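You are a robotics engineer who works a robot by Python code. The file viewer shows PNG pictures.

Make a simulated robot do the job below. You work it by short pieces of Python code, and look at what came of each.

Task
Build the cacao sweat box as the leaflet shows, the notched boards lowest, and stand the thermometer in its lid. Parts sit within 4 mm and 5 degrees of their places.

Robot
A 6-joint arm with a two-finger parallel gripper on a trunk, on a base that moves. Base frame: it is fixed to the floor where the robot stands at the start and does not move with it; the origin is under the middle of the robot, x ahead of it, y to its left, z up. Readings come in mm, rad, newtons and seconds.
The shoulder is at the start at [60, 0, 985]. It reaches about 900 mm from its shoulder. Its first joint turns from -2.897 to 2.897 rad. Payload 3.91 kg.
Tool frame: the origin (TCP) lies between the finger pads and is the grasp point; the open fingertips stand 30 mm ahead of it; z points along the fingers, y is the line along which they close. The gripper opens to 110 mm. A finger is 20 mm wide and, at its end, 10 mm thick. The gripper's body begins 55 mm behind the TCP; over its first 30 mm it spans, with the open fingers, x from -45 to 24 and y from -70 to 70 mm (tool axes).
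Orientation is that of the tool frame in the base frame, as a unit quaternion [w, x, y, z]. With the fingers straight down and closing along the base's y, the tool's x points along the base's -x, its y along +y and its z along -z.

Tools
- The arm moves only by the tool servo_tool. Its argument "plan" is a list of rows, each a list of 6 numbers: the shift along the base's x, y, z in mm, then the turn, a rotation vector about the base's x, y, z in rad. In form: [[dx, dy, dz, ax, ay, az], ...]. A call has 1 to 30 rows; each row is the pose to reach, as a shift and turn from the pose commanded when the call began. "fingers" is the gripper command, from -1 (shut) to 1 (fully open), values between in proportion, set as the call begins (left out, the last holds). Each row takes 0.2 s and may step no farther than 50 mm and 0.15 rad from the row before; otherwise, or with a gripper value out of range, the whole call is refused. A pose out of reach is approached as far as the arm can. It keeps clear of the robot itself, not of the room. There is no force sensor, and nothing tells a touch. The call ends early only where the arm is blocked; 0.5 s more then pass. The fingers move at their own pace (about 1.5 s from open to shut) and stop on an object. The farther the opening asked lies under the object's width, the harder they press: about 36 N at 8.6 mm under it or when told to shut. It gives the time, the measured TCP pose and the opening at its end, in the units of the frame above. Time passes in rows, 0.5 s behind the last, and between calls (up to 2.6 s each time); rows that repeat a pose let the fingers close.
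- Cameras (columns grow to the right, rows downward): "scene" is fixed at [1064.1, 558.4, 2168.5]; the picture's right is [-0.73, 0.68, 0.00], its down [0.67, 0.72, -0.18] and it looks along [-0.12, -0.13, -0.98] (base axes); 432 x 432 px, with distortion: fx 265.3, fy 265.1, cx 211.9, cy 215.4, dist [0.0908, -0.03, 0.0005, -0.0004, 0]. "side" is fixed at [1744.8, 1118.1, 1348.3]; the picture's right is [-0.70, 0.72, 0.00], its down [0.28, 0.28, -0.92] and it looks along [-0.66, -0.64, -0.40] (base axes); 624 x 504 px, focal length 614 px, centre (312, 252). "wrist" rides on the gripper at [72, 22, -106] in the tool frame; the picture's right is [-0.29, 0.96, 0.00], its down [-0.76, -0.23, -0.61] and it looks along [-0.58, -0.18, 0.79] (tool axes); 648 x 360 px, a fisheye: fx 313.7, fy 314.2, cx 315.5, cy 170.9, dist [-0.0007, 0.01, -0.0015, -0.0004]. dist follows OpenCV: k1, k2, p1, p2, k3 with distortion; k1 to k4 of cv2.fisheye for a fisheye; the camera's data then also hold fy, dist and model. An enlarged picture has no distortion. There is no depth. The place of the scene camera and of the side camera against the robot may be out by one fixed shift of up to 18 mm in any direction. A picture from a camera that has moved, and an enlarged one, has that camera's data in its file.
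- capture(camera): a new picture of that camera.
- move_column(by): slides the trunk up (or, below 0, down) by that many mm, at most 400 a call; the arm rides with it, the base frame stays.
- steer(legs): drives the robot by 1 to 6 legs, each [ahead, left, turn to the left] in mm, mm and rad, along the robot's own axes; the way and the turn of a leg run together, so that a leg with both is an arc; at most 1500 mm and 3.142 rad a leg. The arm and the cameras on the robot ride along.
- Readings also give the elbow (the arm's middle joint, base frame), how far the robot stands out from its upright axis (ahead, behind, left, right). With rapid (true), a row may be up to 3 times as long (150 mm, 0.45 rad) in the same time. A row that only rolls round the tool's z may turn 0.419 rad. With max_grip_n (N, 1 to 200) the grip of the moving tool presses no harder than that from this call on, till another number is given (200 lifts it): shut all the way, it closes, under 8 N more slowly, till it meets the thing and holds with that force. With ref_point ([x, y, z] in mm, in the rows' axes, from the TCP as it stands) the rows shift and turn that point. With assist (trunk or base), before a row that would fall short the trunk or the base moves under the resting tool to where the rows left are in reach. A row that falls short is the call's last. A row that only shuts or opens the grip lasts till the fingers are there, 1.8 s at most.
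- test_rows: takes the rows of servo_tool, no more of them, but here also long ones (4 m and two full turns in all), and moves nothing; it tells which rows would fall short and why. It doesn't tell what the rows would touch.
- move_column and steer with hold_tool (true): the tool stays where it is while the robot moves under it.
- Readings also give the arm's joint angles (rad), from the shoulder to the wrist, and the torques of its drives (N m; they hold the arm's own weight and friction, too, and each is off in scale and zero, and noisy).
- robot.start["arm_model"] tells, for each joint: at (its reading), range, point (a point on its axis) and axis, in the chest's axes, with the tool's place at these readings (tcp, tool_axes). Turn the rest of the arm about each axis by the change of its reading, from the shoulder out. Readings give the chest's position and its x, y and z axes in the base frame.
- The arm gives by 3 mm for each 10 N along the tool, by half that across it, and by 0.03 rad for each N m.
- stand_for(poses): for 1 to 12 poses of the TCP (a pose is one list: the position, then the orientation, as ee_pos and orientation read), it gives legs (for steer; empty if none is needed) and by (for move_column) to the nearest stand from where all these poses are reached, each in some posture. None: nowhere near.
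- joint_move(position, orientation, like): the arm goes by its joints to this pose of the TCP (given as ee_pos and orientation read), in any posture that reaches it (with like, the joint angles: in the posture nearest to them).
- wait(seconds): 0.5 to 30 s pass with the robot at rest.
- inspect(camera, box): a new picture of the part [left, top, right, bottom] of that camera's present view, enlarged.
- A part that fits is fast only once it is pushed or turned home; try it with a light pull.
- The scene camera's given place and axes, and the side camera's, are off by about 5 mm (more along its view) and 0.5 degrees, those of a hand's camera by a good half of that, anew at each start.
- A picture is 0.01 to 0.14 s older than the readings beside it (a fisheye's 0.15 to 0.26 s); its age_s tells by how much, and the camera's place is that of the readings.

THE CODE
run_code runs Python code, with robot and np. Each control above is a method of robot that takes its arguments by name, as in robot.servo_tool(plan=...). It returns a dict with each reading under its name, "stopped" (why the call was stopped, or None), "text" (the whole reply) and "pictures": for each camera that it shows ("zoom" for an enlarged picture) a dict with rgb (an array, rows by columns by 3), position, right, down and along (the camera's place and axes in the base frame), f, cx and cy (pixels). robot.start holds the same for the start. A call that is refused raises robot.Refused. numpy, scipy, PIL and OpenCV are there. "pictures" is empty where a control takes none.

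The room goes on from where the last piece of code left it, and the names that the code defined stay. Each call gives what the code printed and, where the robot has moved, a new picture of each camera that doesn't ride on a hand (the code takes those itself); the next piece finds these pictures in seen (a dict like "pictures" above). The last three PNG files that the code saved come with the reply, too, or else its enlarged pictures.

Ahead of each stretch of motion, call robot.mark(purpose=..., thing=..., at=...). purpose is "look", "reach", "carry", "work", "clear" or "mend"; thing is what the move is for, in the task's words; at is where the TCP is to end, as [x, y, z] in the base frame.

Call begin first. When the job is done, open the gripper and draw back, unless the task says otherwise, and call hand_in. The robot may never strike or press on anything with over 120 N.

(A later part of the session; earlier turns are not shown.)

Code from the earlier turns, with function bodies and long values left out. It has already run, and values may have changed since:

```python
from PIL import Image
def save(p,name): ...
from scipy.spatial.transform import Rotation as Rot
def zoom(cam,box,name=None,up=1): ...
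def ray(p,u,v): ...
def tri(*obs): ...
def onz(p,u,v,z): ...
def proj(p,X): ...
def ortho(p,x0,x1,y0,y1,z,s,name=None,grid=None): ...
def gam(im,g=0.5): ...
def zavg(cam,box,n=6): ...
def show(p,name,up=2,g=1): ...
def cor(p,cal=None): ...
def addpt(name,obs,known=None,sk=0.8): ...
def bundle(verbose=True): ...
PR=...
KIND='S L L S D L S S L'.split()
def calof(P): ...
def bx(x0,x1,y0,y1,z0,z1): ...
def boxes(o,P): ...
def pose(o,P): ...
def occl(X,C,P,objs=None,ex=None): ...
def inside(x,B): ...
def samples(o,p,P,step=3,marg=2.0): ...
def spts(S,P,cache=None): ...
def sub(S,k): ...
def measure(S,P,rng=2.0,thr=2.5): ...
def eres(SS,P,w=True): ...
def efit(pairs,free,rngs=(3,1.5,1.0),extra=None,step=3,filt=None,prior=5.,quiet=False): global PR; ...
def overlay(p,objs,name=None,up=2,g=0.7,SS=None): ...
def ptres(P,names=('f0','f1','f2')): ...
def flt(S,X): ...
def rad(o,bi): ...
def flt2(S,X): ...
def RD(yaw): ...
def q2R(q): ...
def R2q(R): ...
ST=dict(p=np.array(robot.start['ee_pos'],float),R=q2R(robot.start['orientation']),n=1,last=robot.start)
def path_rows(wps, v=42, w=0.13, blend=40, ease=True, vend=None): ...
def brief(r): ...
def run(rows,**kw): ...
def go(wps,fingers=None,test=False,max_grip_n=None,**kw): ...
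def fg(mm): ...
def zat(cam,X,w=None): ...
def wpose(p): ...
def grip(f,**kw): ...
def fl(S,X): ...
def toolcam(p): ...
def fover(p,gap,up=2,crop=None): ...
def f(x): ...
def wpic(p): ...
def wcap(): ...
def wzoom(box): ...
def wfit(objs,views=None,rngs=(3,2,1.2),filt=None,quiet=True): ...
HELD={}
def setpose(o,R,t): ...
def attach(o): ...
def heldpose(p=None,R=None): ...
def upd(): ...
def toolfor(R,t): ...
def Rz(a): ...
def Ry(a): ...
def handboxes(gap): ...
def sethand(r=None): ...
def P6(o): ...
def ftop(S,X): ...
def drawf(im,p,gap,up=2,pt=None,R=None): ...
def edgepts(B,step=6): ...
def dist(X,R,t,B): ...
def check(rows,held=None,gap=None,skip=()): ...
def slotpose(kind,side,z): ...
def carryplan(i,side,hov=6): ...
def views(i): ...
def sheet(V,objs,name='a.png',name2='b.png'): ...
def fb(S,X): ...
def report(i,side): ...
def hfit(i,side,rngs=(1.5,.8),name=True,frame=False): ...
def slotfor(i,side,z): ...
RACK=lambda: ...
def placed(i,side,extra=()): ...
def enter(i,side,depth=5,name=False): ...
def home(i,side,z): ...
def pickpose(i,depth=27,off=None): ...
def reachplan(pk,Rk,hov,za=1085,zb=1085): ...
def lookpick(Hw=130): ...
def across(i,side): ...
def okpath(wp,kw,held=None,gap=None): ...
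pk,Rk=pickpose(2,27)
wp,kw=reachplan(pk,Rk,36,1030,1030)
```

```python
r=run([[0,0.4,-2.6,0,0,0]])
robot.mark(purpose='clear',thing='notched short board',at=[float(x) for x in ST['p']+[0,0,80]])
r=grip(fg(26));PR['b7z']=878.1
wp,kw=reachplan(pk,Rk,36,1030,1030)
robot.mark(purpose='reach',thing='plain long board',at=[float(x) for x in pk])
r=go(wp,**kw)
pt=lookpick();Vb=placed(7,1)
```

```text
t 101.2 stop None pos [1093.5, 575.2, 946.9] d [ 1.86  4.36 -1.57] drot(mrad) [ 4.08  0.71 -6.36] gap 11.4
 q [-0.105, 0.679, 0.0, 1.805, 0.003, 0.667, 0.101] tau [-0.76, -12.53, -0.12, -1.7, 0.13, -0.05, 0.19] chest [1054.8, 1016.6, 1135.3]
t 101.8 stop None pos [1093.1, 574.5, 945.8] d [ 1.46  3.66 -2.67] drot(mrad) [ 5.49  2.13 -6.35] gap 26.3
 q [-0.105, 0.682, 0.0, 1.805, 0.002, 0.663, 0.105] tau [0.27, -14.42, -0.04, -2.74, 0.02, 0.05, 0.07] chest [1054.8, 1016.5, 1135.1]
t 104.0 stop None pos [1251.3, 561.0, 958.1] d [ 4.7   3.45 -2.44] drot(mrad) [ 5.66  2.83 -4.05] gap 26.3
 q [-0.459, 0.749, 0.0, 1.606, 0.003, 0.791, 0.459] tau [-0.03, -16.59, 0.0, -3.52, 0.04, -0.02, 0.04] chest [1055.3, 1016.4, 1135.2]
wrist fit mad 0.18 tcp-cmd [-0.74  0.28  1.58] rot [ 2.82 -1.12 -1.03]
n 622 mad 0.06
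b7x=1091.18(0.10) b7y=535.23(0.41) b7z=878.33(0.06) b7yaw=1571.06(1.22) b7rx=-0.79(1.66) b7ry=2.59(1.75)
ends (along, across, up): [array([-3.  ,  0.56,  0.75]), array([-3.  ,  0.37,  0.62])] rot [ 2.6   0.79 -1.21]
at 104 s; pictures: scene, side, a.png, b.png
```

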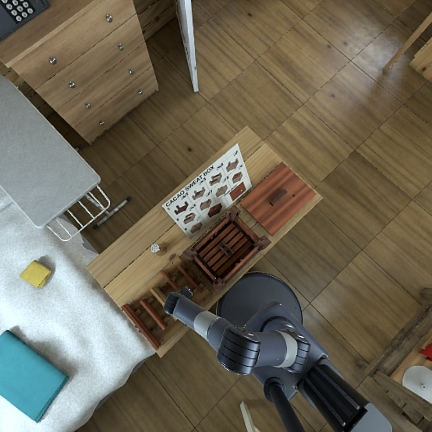

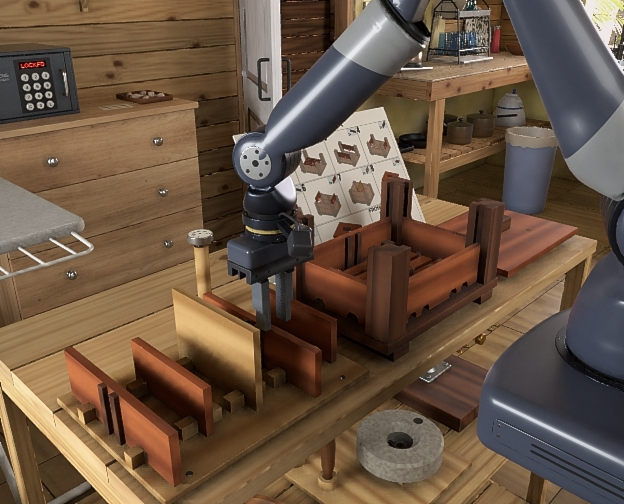

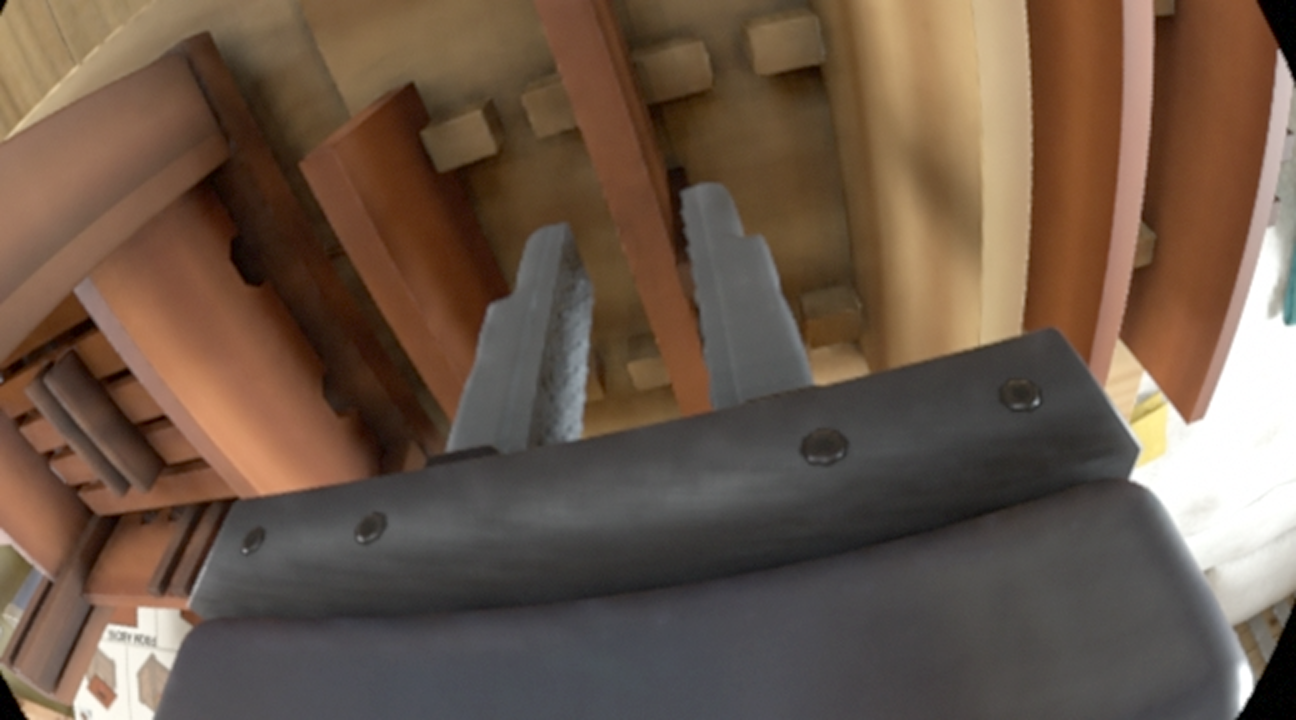

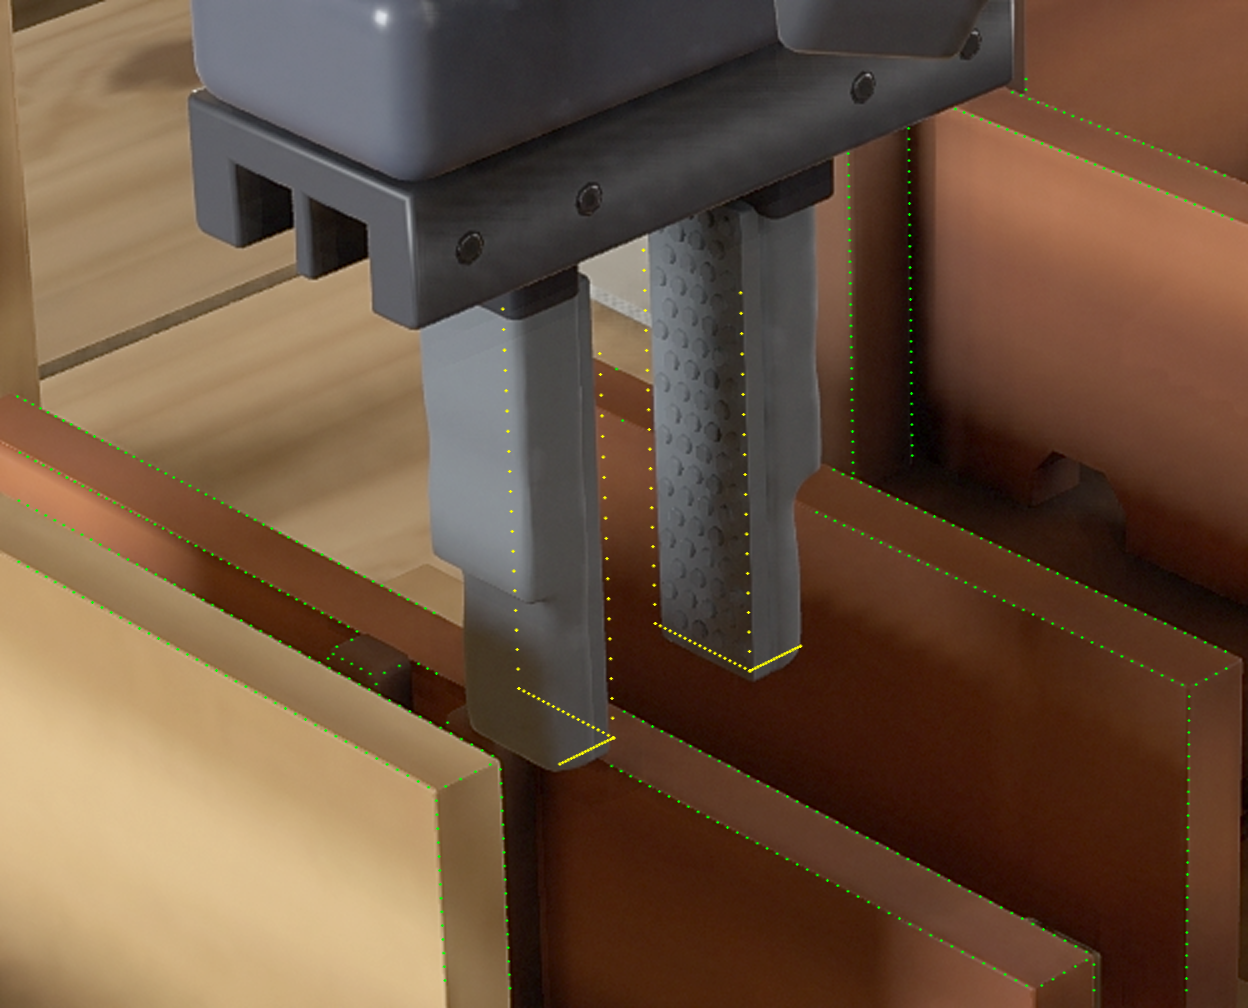

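```python
PR['b7y']=538.1
def enter(i,side,depth=5,name=False):
    o=f'b{i}';R,t=heldpose();Rs,ts=slotpose(KIND[i],side,PR['PH'])
    if (Rs.T@R)[0,0]<0: Rs=Rs@Rz(np.pi)
    dyaw=Rot.from_matrix(Rs@R.T).as_rotvec()[2];dyaw=dyaw*0.8 if abs(dyaw)>.002 else 0.
    p1,R1=toolfor(Rz(dyaw)@R,ts+[0,0,1.8]);d=p1-ST['p'];rv=[0,0,dyaw]
    r=run([[*d,*rv],[*(d-[0,0,(1.8+depth)/2]),*rv],[*(d-[0,0,1.8+depth]),*rv]])
    Vb=hfit(i,side,(3,1.5,.8),name=name)
    R,t=pose(o,PR);L=boxes(o,PR)[0][3]
    zs=[(R@[s*L,0,0]+t)[2]-PR['fz']-PR['PH'] for s in(-1,1)]
    ok=max(zs)<-depth+1.6 and not r['stopped'];print('entered',ok,zs)
    if not ok: sheet(Vb,['f',o])
    return ok
r=go([(pk+[.3,0,-.3],Rk)],v=22)
r=grip(-1);attach('b2');HELD['t'][1]=0
assert 9<r['finger_gap']<13
wp,kw=carryplan(2,-1,5);okpath(wp,kw,'b2')
Rs,ts=slotpose('L',-1,70)
robot.mark(purpose='carry',thing='plain long board',at=[float(x) for x in toolfor(Rs,ts)[0]])
r=go(wp,**kw)
Vb=hfit(2,-1,(3,1.5,.8),frame=True)
```

```text
t 105.0 stop None pos [1250.4, 561.0, 922.0] d [ 3.5   3.45 -2.24] drot(mrad) [ 5.66  0.   -4.05] gap 26.3
 q [-0.459, 0.829, 0.0, 1.611, 0.003, 0.705, 0.459] tau [0.25, -16.89, -0.2, -2.94, -0.02, -0.02, 0.07] chest [1055.3, 1016.4, 1135.2]
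t 105.8 stop None pos [1250.5, 561.0, 922.4] d [ 3.6   3.45 -1.84] drot(mrad) [ 5.66  2.83 -4.05] gap 11.4
 q [-0.459, 0.829, 0.0, 1.611, 0.003, 0.707, 0.459] tau [0.15, -16.62, -0.1, -3.14, 0.0, 0.05, 0.08] chest [1055.3, 1016.5, 1135.2]
19 every row is in reach
0:z940 h15b4 o55b4 | 1:z972 h36b4 o55b4 | 2:z1012 h50b4 o55b4 | 3:z1053 h58b4 o55b4 | 4:z1094 h85b4 o61b4 | 5:z1129 h121b4 o85th | 6:z1134 h129f o79f | 7:z1133 h113f o52f | 8:z1132 h98f o45f | 9:z1132 h90f o46f | 10:z1131 h87f o43f | 11:z1130 h84f o42f | 12:z1130 h85f o41f | 13:z1129 h89f o40f | 14:z1128 h98f o40f | 15:z1128 h114f o39f | 16:z1126 h111f o37f | 17:z1107 h91f o18f | 18:z1094 h83f o5f
t 110.6 stop None pos [927.6, 447.1, 1091.2] d [ 3.94  3.5  -2.62] drot(mrad) [ 0.   -2.   -7.48] gap 11.4
 q [0.243, 0.712, 0.0, 1.176, 0.002, 1.251, -1.812] tau [-0.2, -18.56, -0.07, -5.74, -0.04, 0.0, 0.12] chest [1054.4, 1016.2, 1135.2]
n 2842 mad 0.14
b2x=958.48(0.11) b2y=443.05(0.10) b2z=1019.50(0.05) b2yaw=-3147.36(0.47) b2rx=3.90(1.38) b2ry=-5.21(0.42) fx=957.59(0.05) fy=538.06(0.05) fyaw=1.27(0.29)
meas-pred [ 0.82 -0.6  -2.32]
ends (along, across, up): [array([ -0.76,   1.48, 142.47]), array([ -0.77,  -0.22, 141.23])] rot [-3.91  5.2  -7.04]
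at 111 s; pictures: scene, side, a.png, b.png
```

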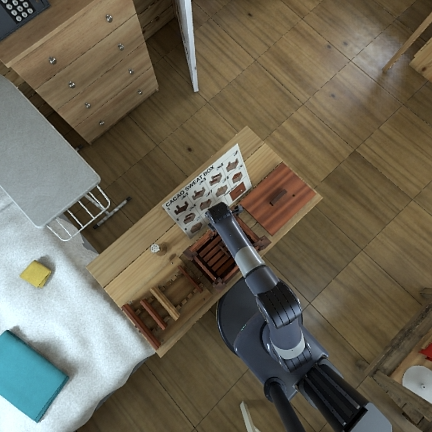

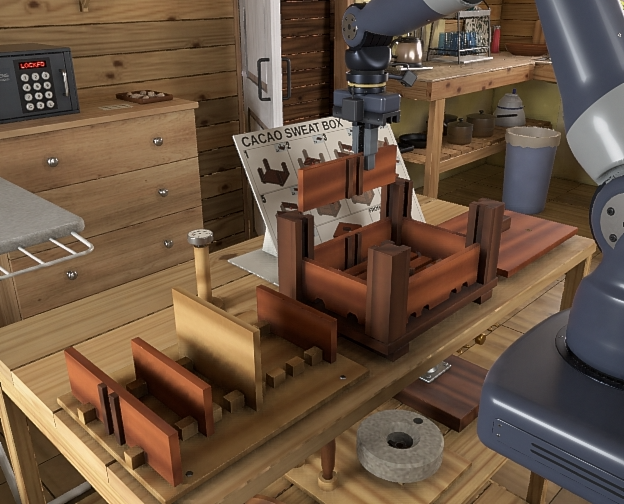

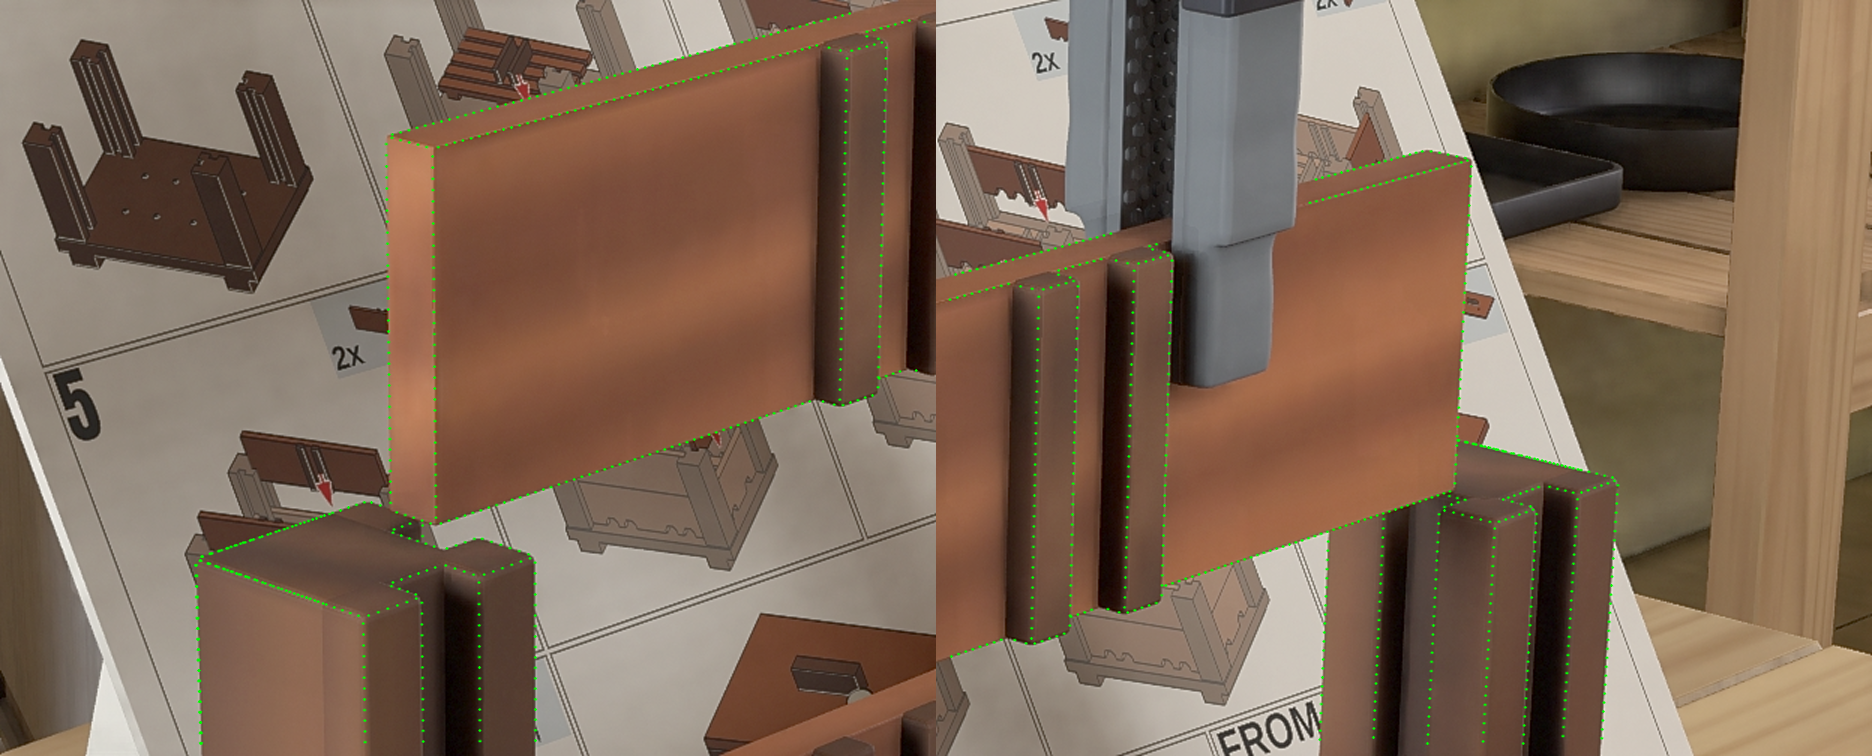

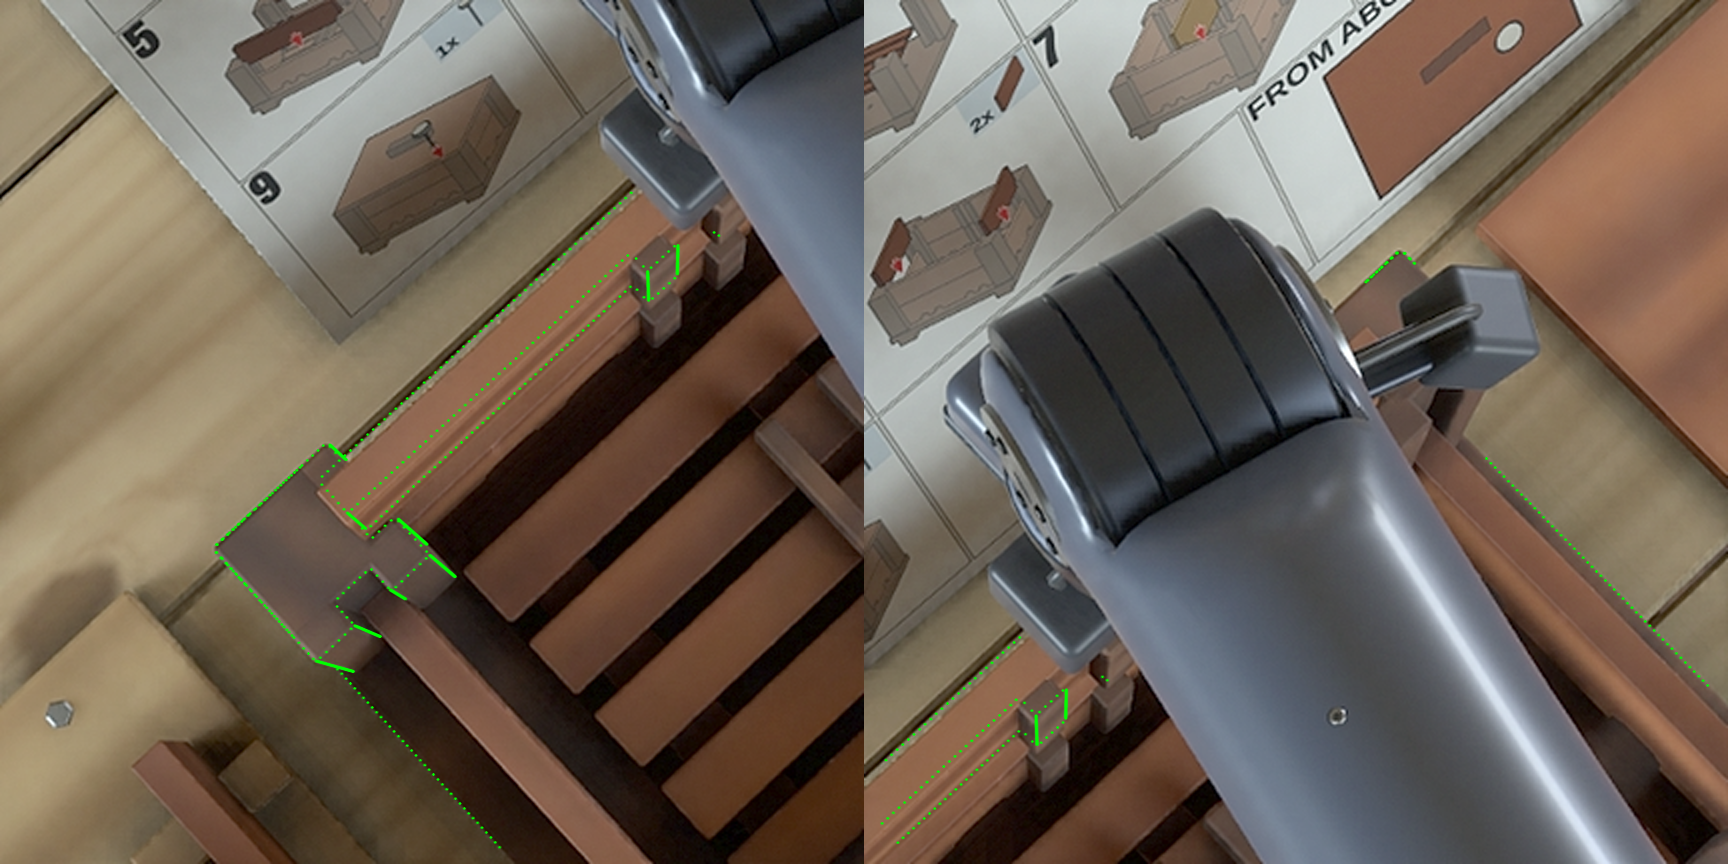

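```python
def multifit(o,Vb,ts=(-3,-1.5,0,1.5,3),filt=None):
    base=dict(PR);R,t=pose(o,PR);d=cor(Vb[0])['position']-t;d/=np.linalg.norm(d);res=[]
    for s in ts:
        PR.update(base);setpose(o,R,t+d*s)
        SS=efit([(o,p) for p in Vb],P6(o),(1.2,.8),filt=filt or fb,step=2,quiet=True)
        sc_=[S for S in SS if S['p']['cam']=='scene'];e=eres(sc_,PR,False);e2=eres([S for S in SS if S['p']['cam']=='side'],PR,False)
        wt=np.concatenate([S['w'] for S in sc_]);wt2=np.concatenate([S['w'] for S in SS if S['p']['cam']=='side'])
        score=(wt*np.exp(-.5*(e/.3)**2)).sum()+.3*(wt2*np.exp(-.5*(e2/.3)**2)).sum()
        res.append((score,[PR[k] for k in P6(o)]));print(s,'%.0f'%score,np.array(res[-1][1]))
    PR.update(zip(P6(o),max(res)[1]))
multifit('b2',Vb,(-1.5,0,1.5,3,4.5));report(2,-1);attach('b2')
Image.fromarray(np.hstack([overlay(Vb[3],['b2','f'],None,5)[900:1600,500:1300],overlay(Vb[3],[],None,5)[900:1600,500:1300]])).save('b.png')
Image.fromarray(np.hstack([overlay(p,['b2','f'],None,1.5) for p in Vb[:2]])).save('a.png')
```

```text
-1.5 333 [ 958.41  443.   1019.47 3135.76    4.04   -5.22]
0 333 [ 958.47  443.05 1019.5  3135.8     3.93   -5.21]
1.5 334 [ 958.48  443.05 1019.5  3135.83    3.89   -5.21]
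3 363 [ 960.59  444.75 1020.29 3138.23    1.     -6.11]
4.5 368 [ 960.6   444.76 1020.29 3138.24    1.11   -6.09]
ends (along, across, up): [array([ -2.89,  -0.52, 143.37]), array([ -2.9 ,  -1.63, 141.91])] rot [-1.12  6.08 -4.62]
at 111 s; pictures: b.png, a.png
```

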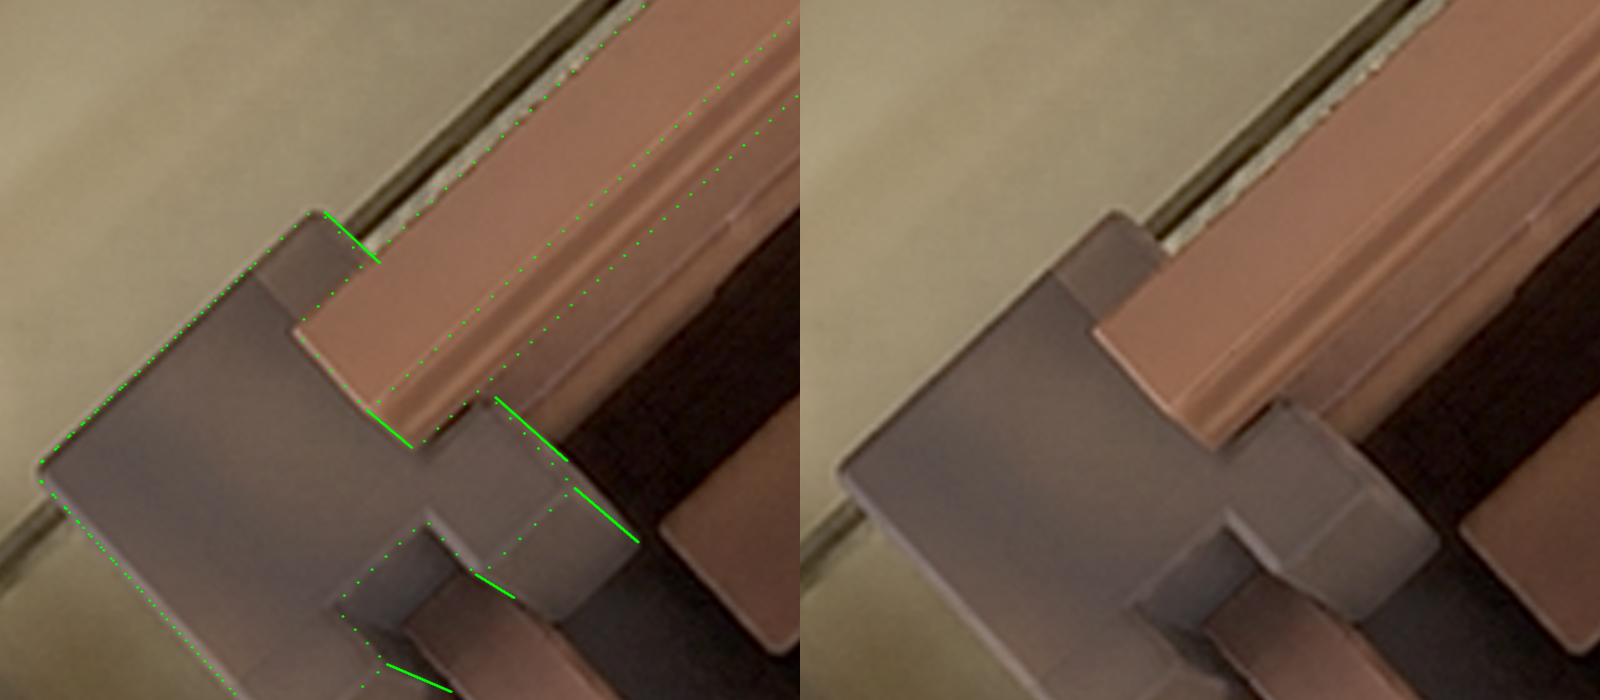

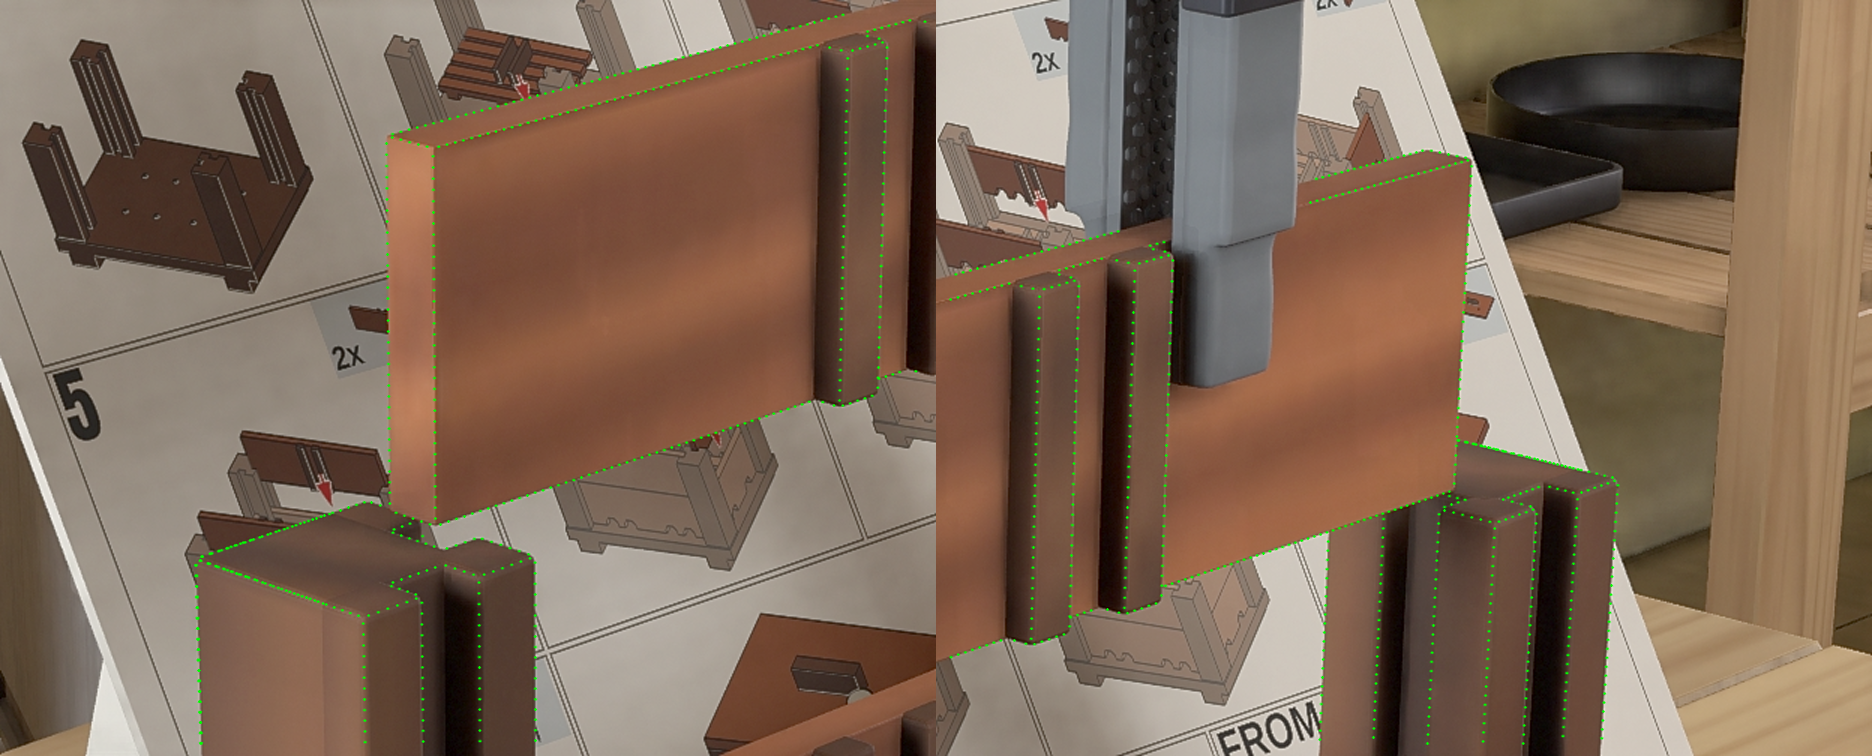

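```python
def hfit(i,side,rngs=(1.5,.8),name=True,frame=False,ts=(-3,-1.5,0,1.5,3)):
    o=f'b{i}';upd();Vb=views(i)
    if frame: efit([('f',p) for p in Vb+[zat('scene',[957,538,1000],100)]],['fx','fy','fyaw'],(1.5,.8),step=3)
    efit([(o,p) for p in Vb],P6(o),rngs,filt=fb,step=2,quiet=True)
    multifit(o,Vb,ts)
    pred=heldpose()[1];print('meas-pred',pose(o,PR)[1]-pred);report(i,side);attach(o)
    if name: sheet(Vb,['f',o])
    return Vb
def shift(i,side,z):
    R,t=heldpose();Rs,ts=slotpose(KIND[i],side,PR['PH']+z)
    if (Rs.T@R)[0,0]<0: Rs=Rs@Rz(np.pi)
    dyaw=Rot.from_matrix(Rs@R.T).as_rotvec()[2]
    p1,R1=toolfor(Rz(dyaw)@R,ts);return run([[*(p1-ST['p']),0,0,dyaw]])
r=shift(2,-1,2.6)
Vb=hfit(2,-1,(2,.8))
```

```text
t 111.3 stop None pos [924.5, 445.1, 1091.1] d [ 3.73  2.75 -1.84] drot(mrad) [  0.01  -2.   -12.1 ] gap 11.4
 q [0.248, 0.719, 0.0, 1.166, 0.002, 1.255, -1.815] tau [-0.16, -18.01, -0.08, -6.13, -0.05, 0.19, 0.11] chest [1054.4, 1016.2, 1135.2]
-3 338 [ 956.46  442.43 1019.65 3135.87   -0.12   -5.86]
-1.5 341 [ 956.66  442.61 1019.72 3136.07    0.57   -5.9 ]
0 340 [ 956.61  442.57 1019.7  3136.06    0.53   -5.87]
1.5 343 [ 958.26  443.93 1020.31 3138.07   -0.86   -6.58]
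3 345 [ 958.32  443.97 1020.34 3138.16   -1.43   -6.6 ]
meas-pred [0.61 0.29 0.93]
ends (along, across, up): [array([ -0.61,   0.28, 143.49]), array([ -0.62,  -0.85, 141.9 ])] rot [ 1.43  6.6  -4.7 ]
at 111 s; pictures: scene, side, a.png, b.png
```

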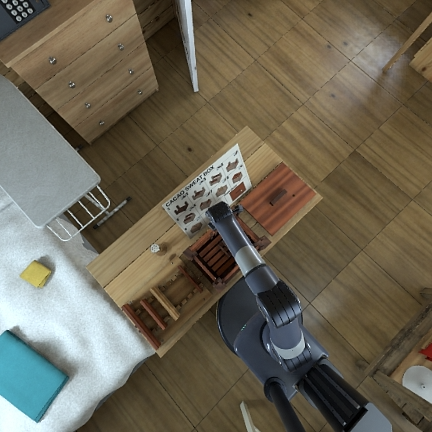

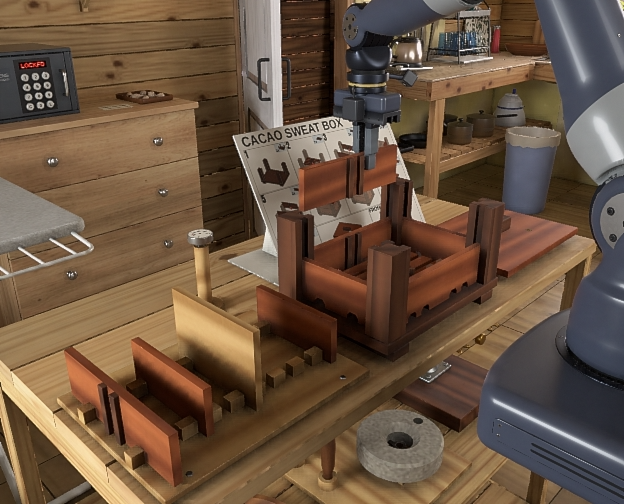

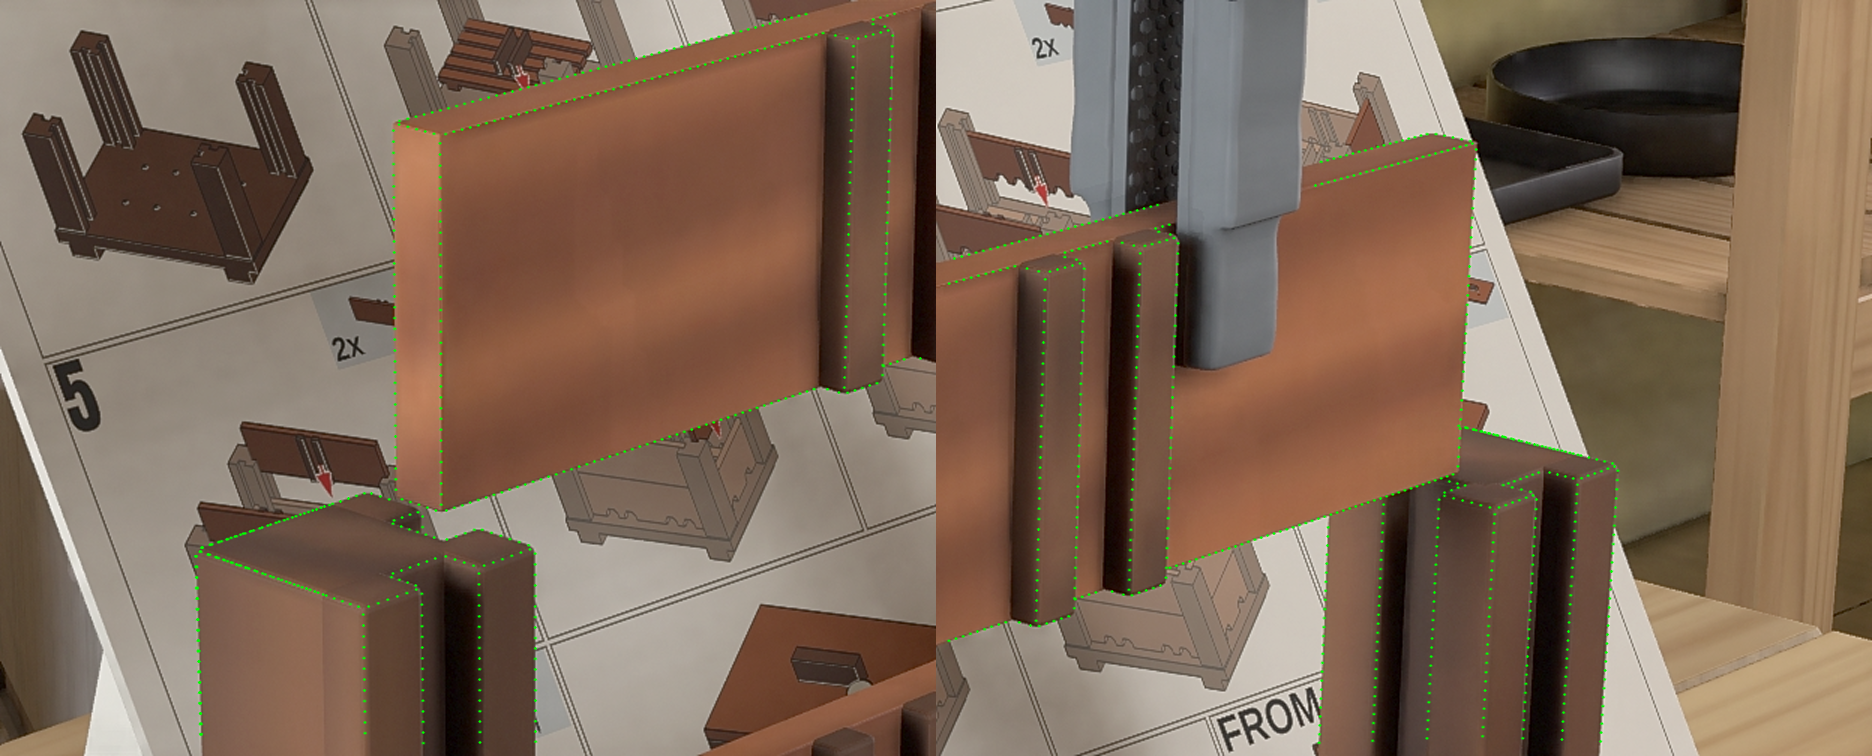

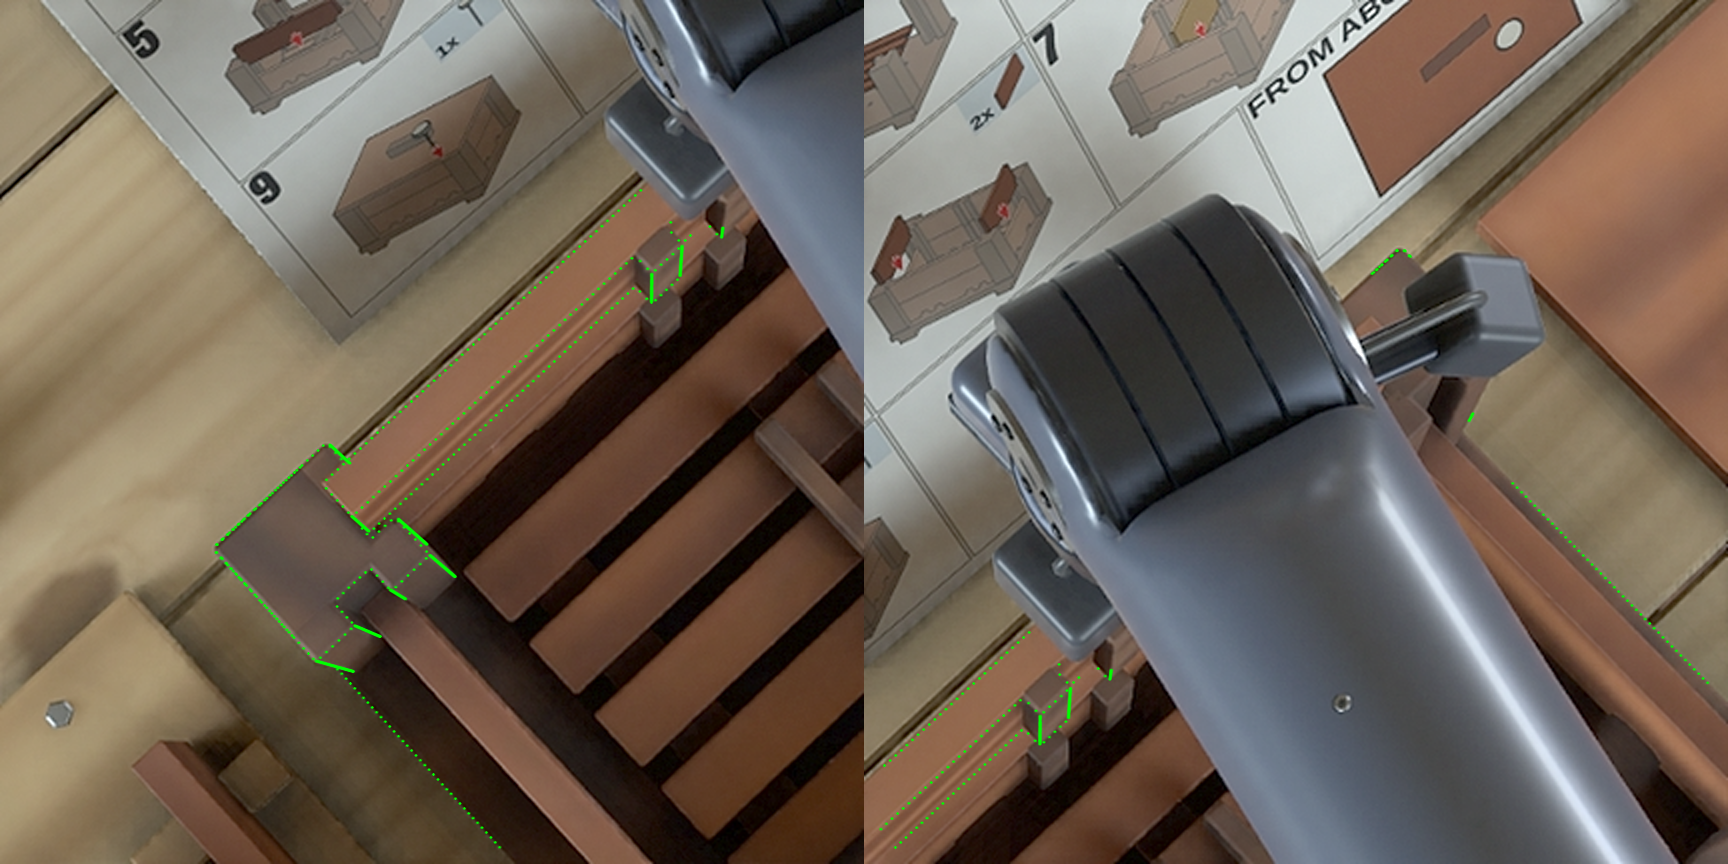

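```python
if enter(2,-1): Vb=home(2,-1,69.2)
```

```text
t 112.4 stop None pos [923.4, 445.7, 1081.3] d [ 3.23  3.78 -3.11] drot(mrad) [ 2.    0.01 -5.86] gap 11.4
 q [0.246, 0.73, 0.0, 1.175, 0.0, 1.237, -1.822] tau [0.65, -18.1, -0.05, -6.07, 0.04, 0.06, 0.09] chest [1054.4, 1016.2, 1135.2]
-3 295 [  955.28   441.24  1010.45 -3139.69     2.66    -3.43]
-1.5 347 [  955.62   441.6   1010.55 -3139.07     5.21    -3.64]
0 347 [  955.66   441.64  1010.57 -3139.08     5.47    -3.6 ]
1.5 347 [  955.66   441.65  1010.57 -3139.08     5.51    -3.59]
3 368 [  957.99   443.53  1011.45 -3136.27     2.66    -4.56]
meas-pred [ 0.28 -0.15 -0.37]
ends (along, across, up): [array([ -0.28,  -0.34, 134.35]), array([ -0.29,   0.64, 133.25])] rot [-2.65  4.57  4.06]
entered True [np.float64(-4.816735383447053), np.float64(-5.914771597495815)]
t 113.7 stop None pos [923.6, 445.9, 1017.7] d [ 3.39  3.48 -2.28] drot(mrad) [-2.7   3.7  -3.84] gap 11.4
 q [0.246, 0.812, 0.0, 1.248, -0.005, 1.077, -1.819] tau [-0.41, -18.74, -0.07, -4.91, -0.12, 0.12, 0.17] chest [1054.3, 1016.1, 1135.2]
n 2591 mad 0.15
fx=957.57(0.03) fy=538.02(0.03) fyaw=1.72(0.17)
-3 292 [  956.57   443.5    948.64 -3138.11    -6.78     2.38]
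-1.5 298 [  956.57   443.52   948.65 -3137.92    -6.67     2.29]
0 303 [  956.61   443.58   948.67 -3137.79    -6.17     2.25]
1.5 304 [  956.64   443.61   948.68 -3137.34    -5.68     2.03]
3 261 [  959.89   446.02   950.1  -3131.88   -10.88    -0.81]
meas-pred [-1.23 -0.25  1.74]
ends (along, across, up): [array([ 1.09, -0.27, 70.78]), array([ 1.09,  0.33, 71.27])] rot [ 5.67 -2.05  2.53]
at 114 s; pictures: scene, side, a.png, b.png
```

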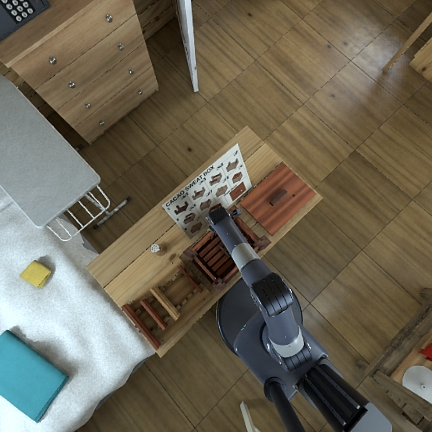

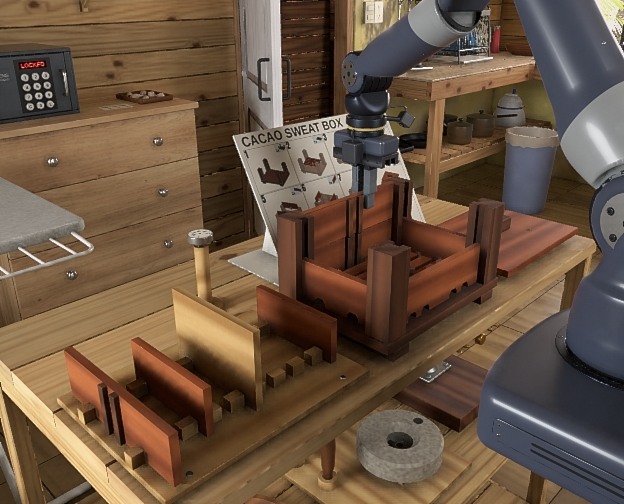

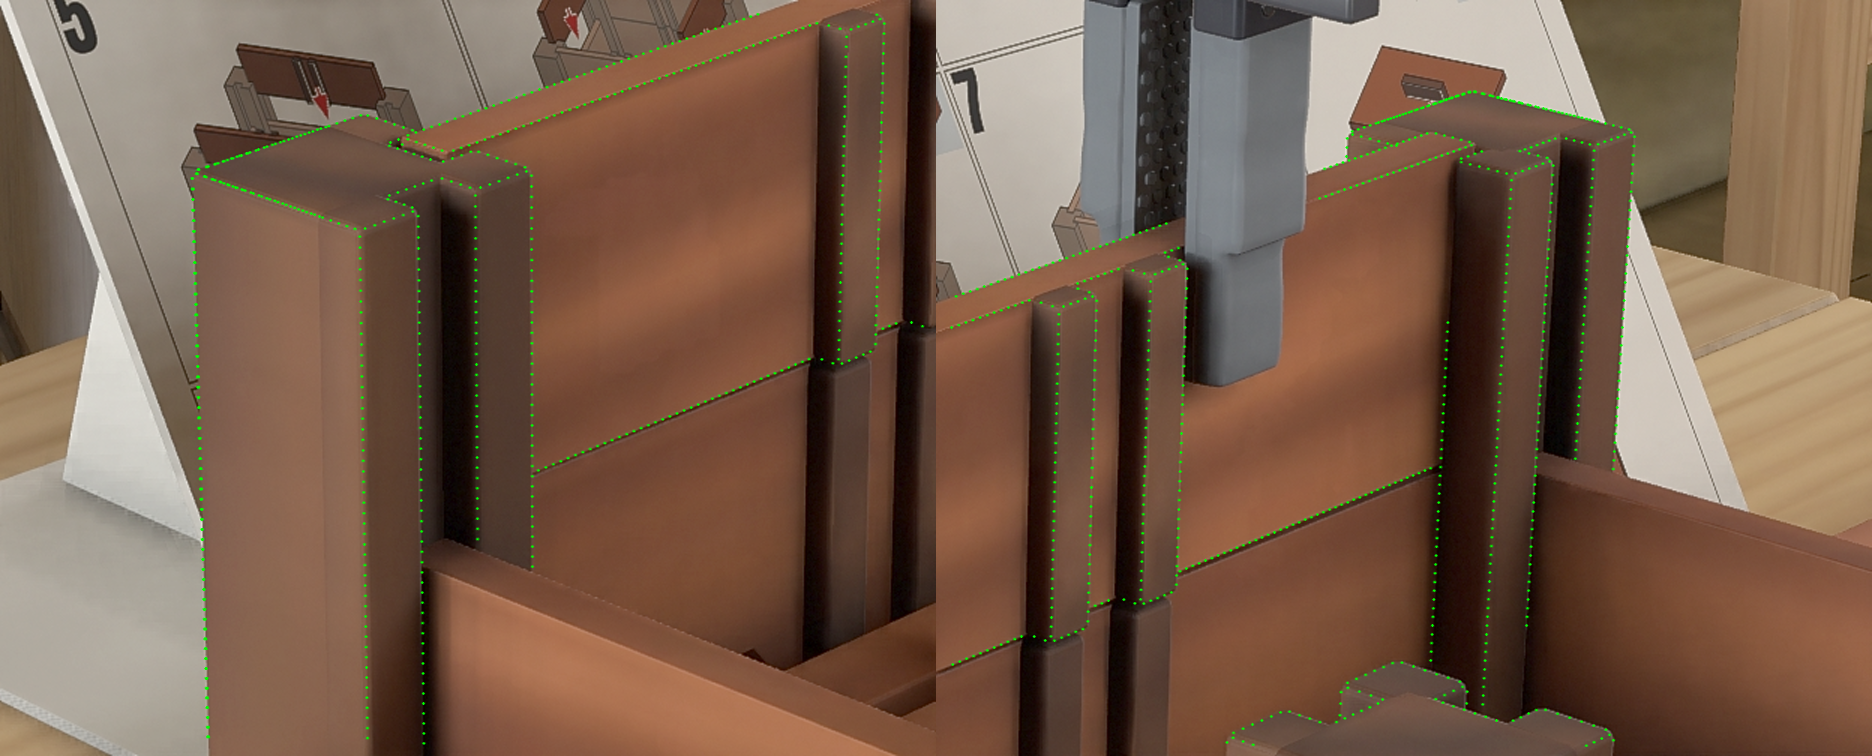

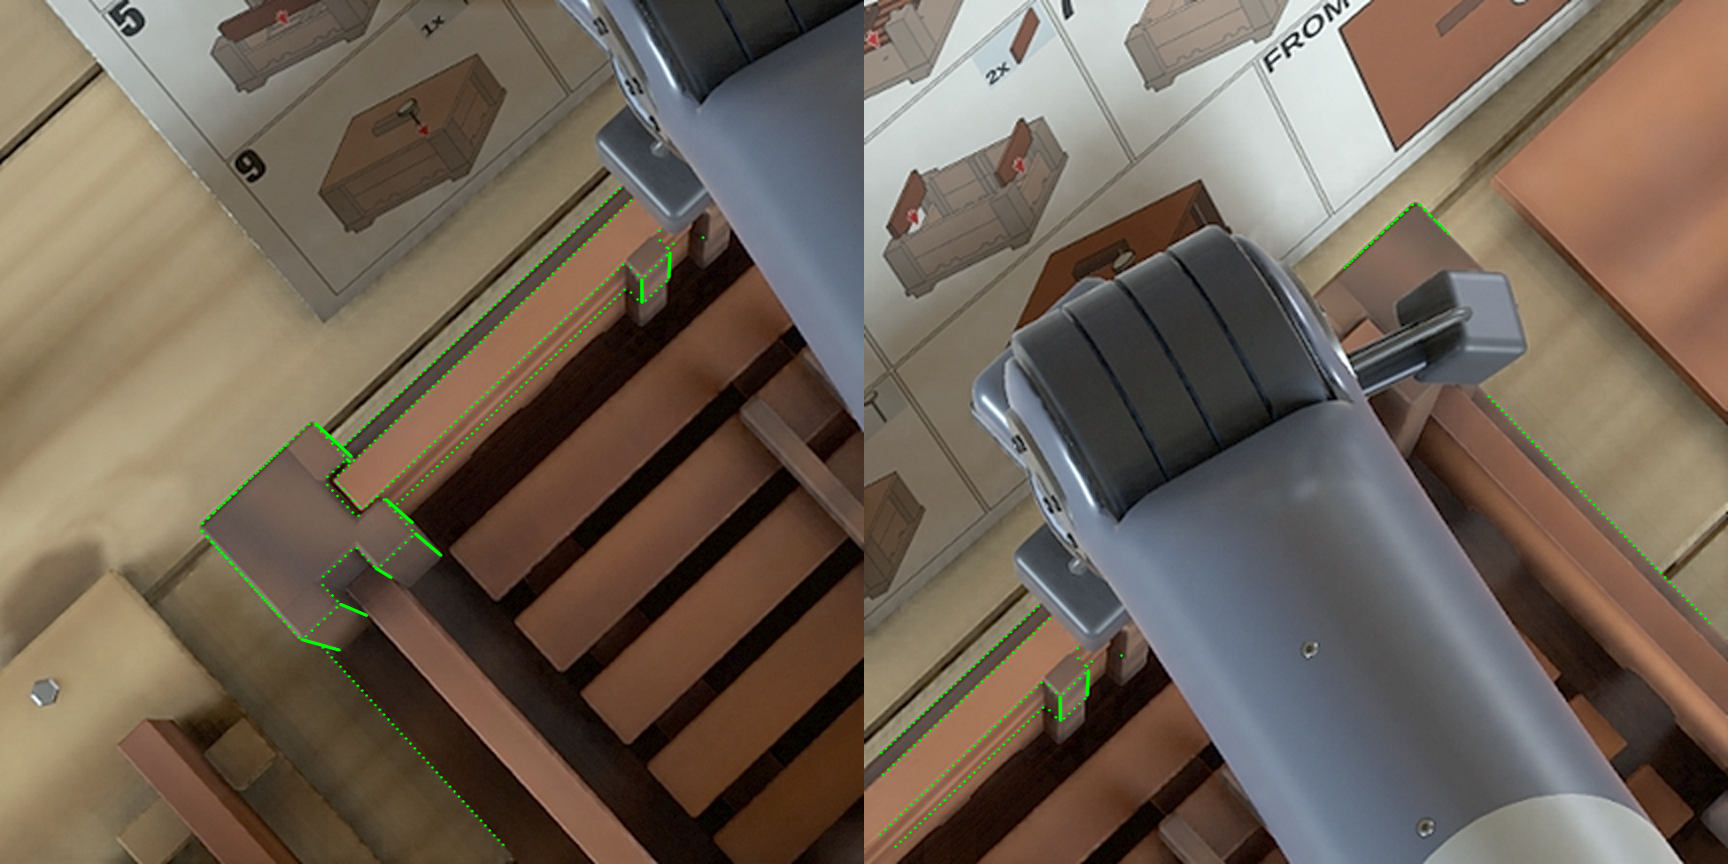

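```python
pk,Rk=pickpose(8,27);wp,kw=reachplan(pk,Rk,36,1105,1055);kw['blend']=[42,50]
okpath(wp,kw,None,26)
robot.mark(purpose='clear',thing='plain long board',at=[float(x) for x in ST['p']+[0,0,80]])
r=grip(fg(26));PR['b2z']=947.5
robot.mark(purpose='reach',thing='plain long board',at=[float(x) for x in pk])
r=go(wp,**kw)
pt=lookpick();Vb=placed(2,-1)
```

```text
19 every row is in reach
0:z1036 h6b2 | 1:z1068 h6b2 | 2:z1100 h31b2 | 3:z1099 h51b2 | 4:z1096 h48b2 | 5:z1092 h44b2 | 6:z1088 h41f | 7:z1085 h39f | 8:z1081 h45f | 9:z1077 h74f | 10:z1073 h78b4 | 11:z1070 h70b4 | 12:z1066 h67b4 | 13:z1062 h66b4 | 14:z1058 h79b4 | 15:z1037 h86b8 | 16:z999 h48b8 | 17:z973 h23b8 | 18:z961 h10b8
t 114.3 stop None pos [923.9, 445.7, 1017.2] d [ 3.69  3.28 -2.78] drot(mrad) [-0.7   3.7  -5.84] gap 26.3
 q [0.244, 0.813, 0.0, 1.246, -0.007, 1.079, -1.817] tau [0.29, -18.75, -0.04, -4.84, -0.03, -0.05, 0.08] chest [1054.4, 1016.3, 1135.2]
t 119.1 stop None pos [1471.7, 561.5, 957.8] d [ 4.63  3.87 -2.7 ] drot(mrad) [ 5.65  5.66 -2.71] gap 26.3
 q [-0.813, 1.019, 0.0, 1.051, 0.0, 1.079, 0.817] tau [0.41, -21.24, 0.02, -4.81, 0.0, 0.0, 0.07] chest [1056.2, 1016.1, 1134.7]
wrist fit mad 0.24 tcp-cmd [0.04 2.1  0.66] rot [-1.37  3.59 -1.01]
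n 1826 mad 0.10
b2x=956.88(0.10) b2y=443.59(0.08) b2z=947.62(0.04) b2yaw=-3138.25(0.84) b2rx=-4.56(1.15) b2ry=-0.07(0.58)
ends (along, across, up): [array([ 0.85, -0.15, 69.98]), array([ 0.85,  0.24, 69.97])] rot [4.56 0.06 1.63]
at 119 s; pictures: scene, side, a.png, b.png
```

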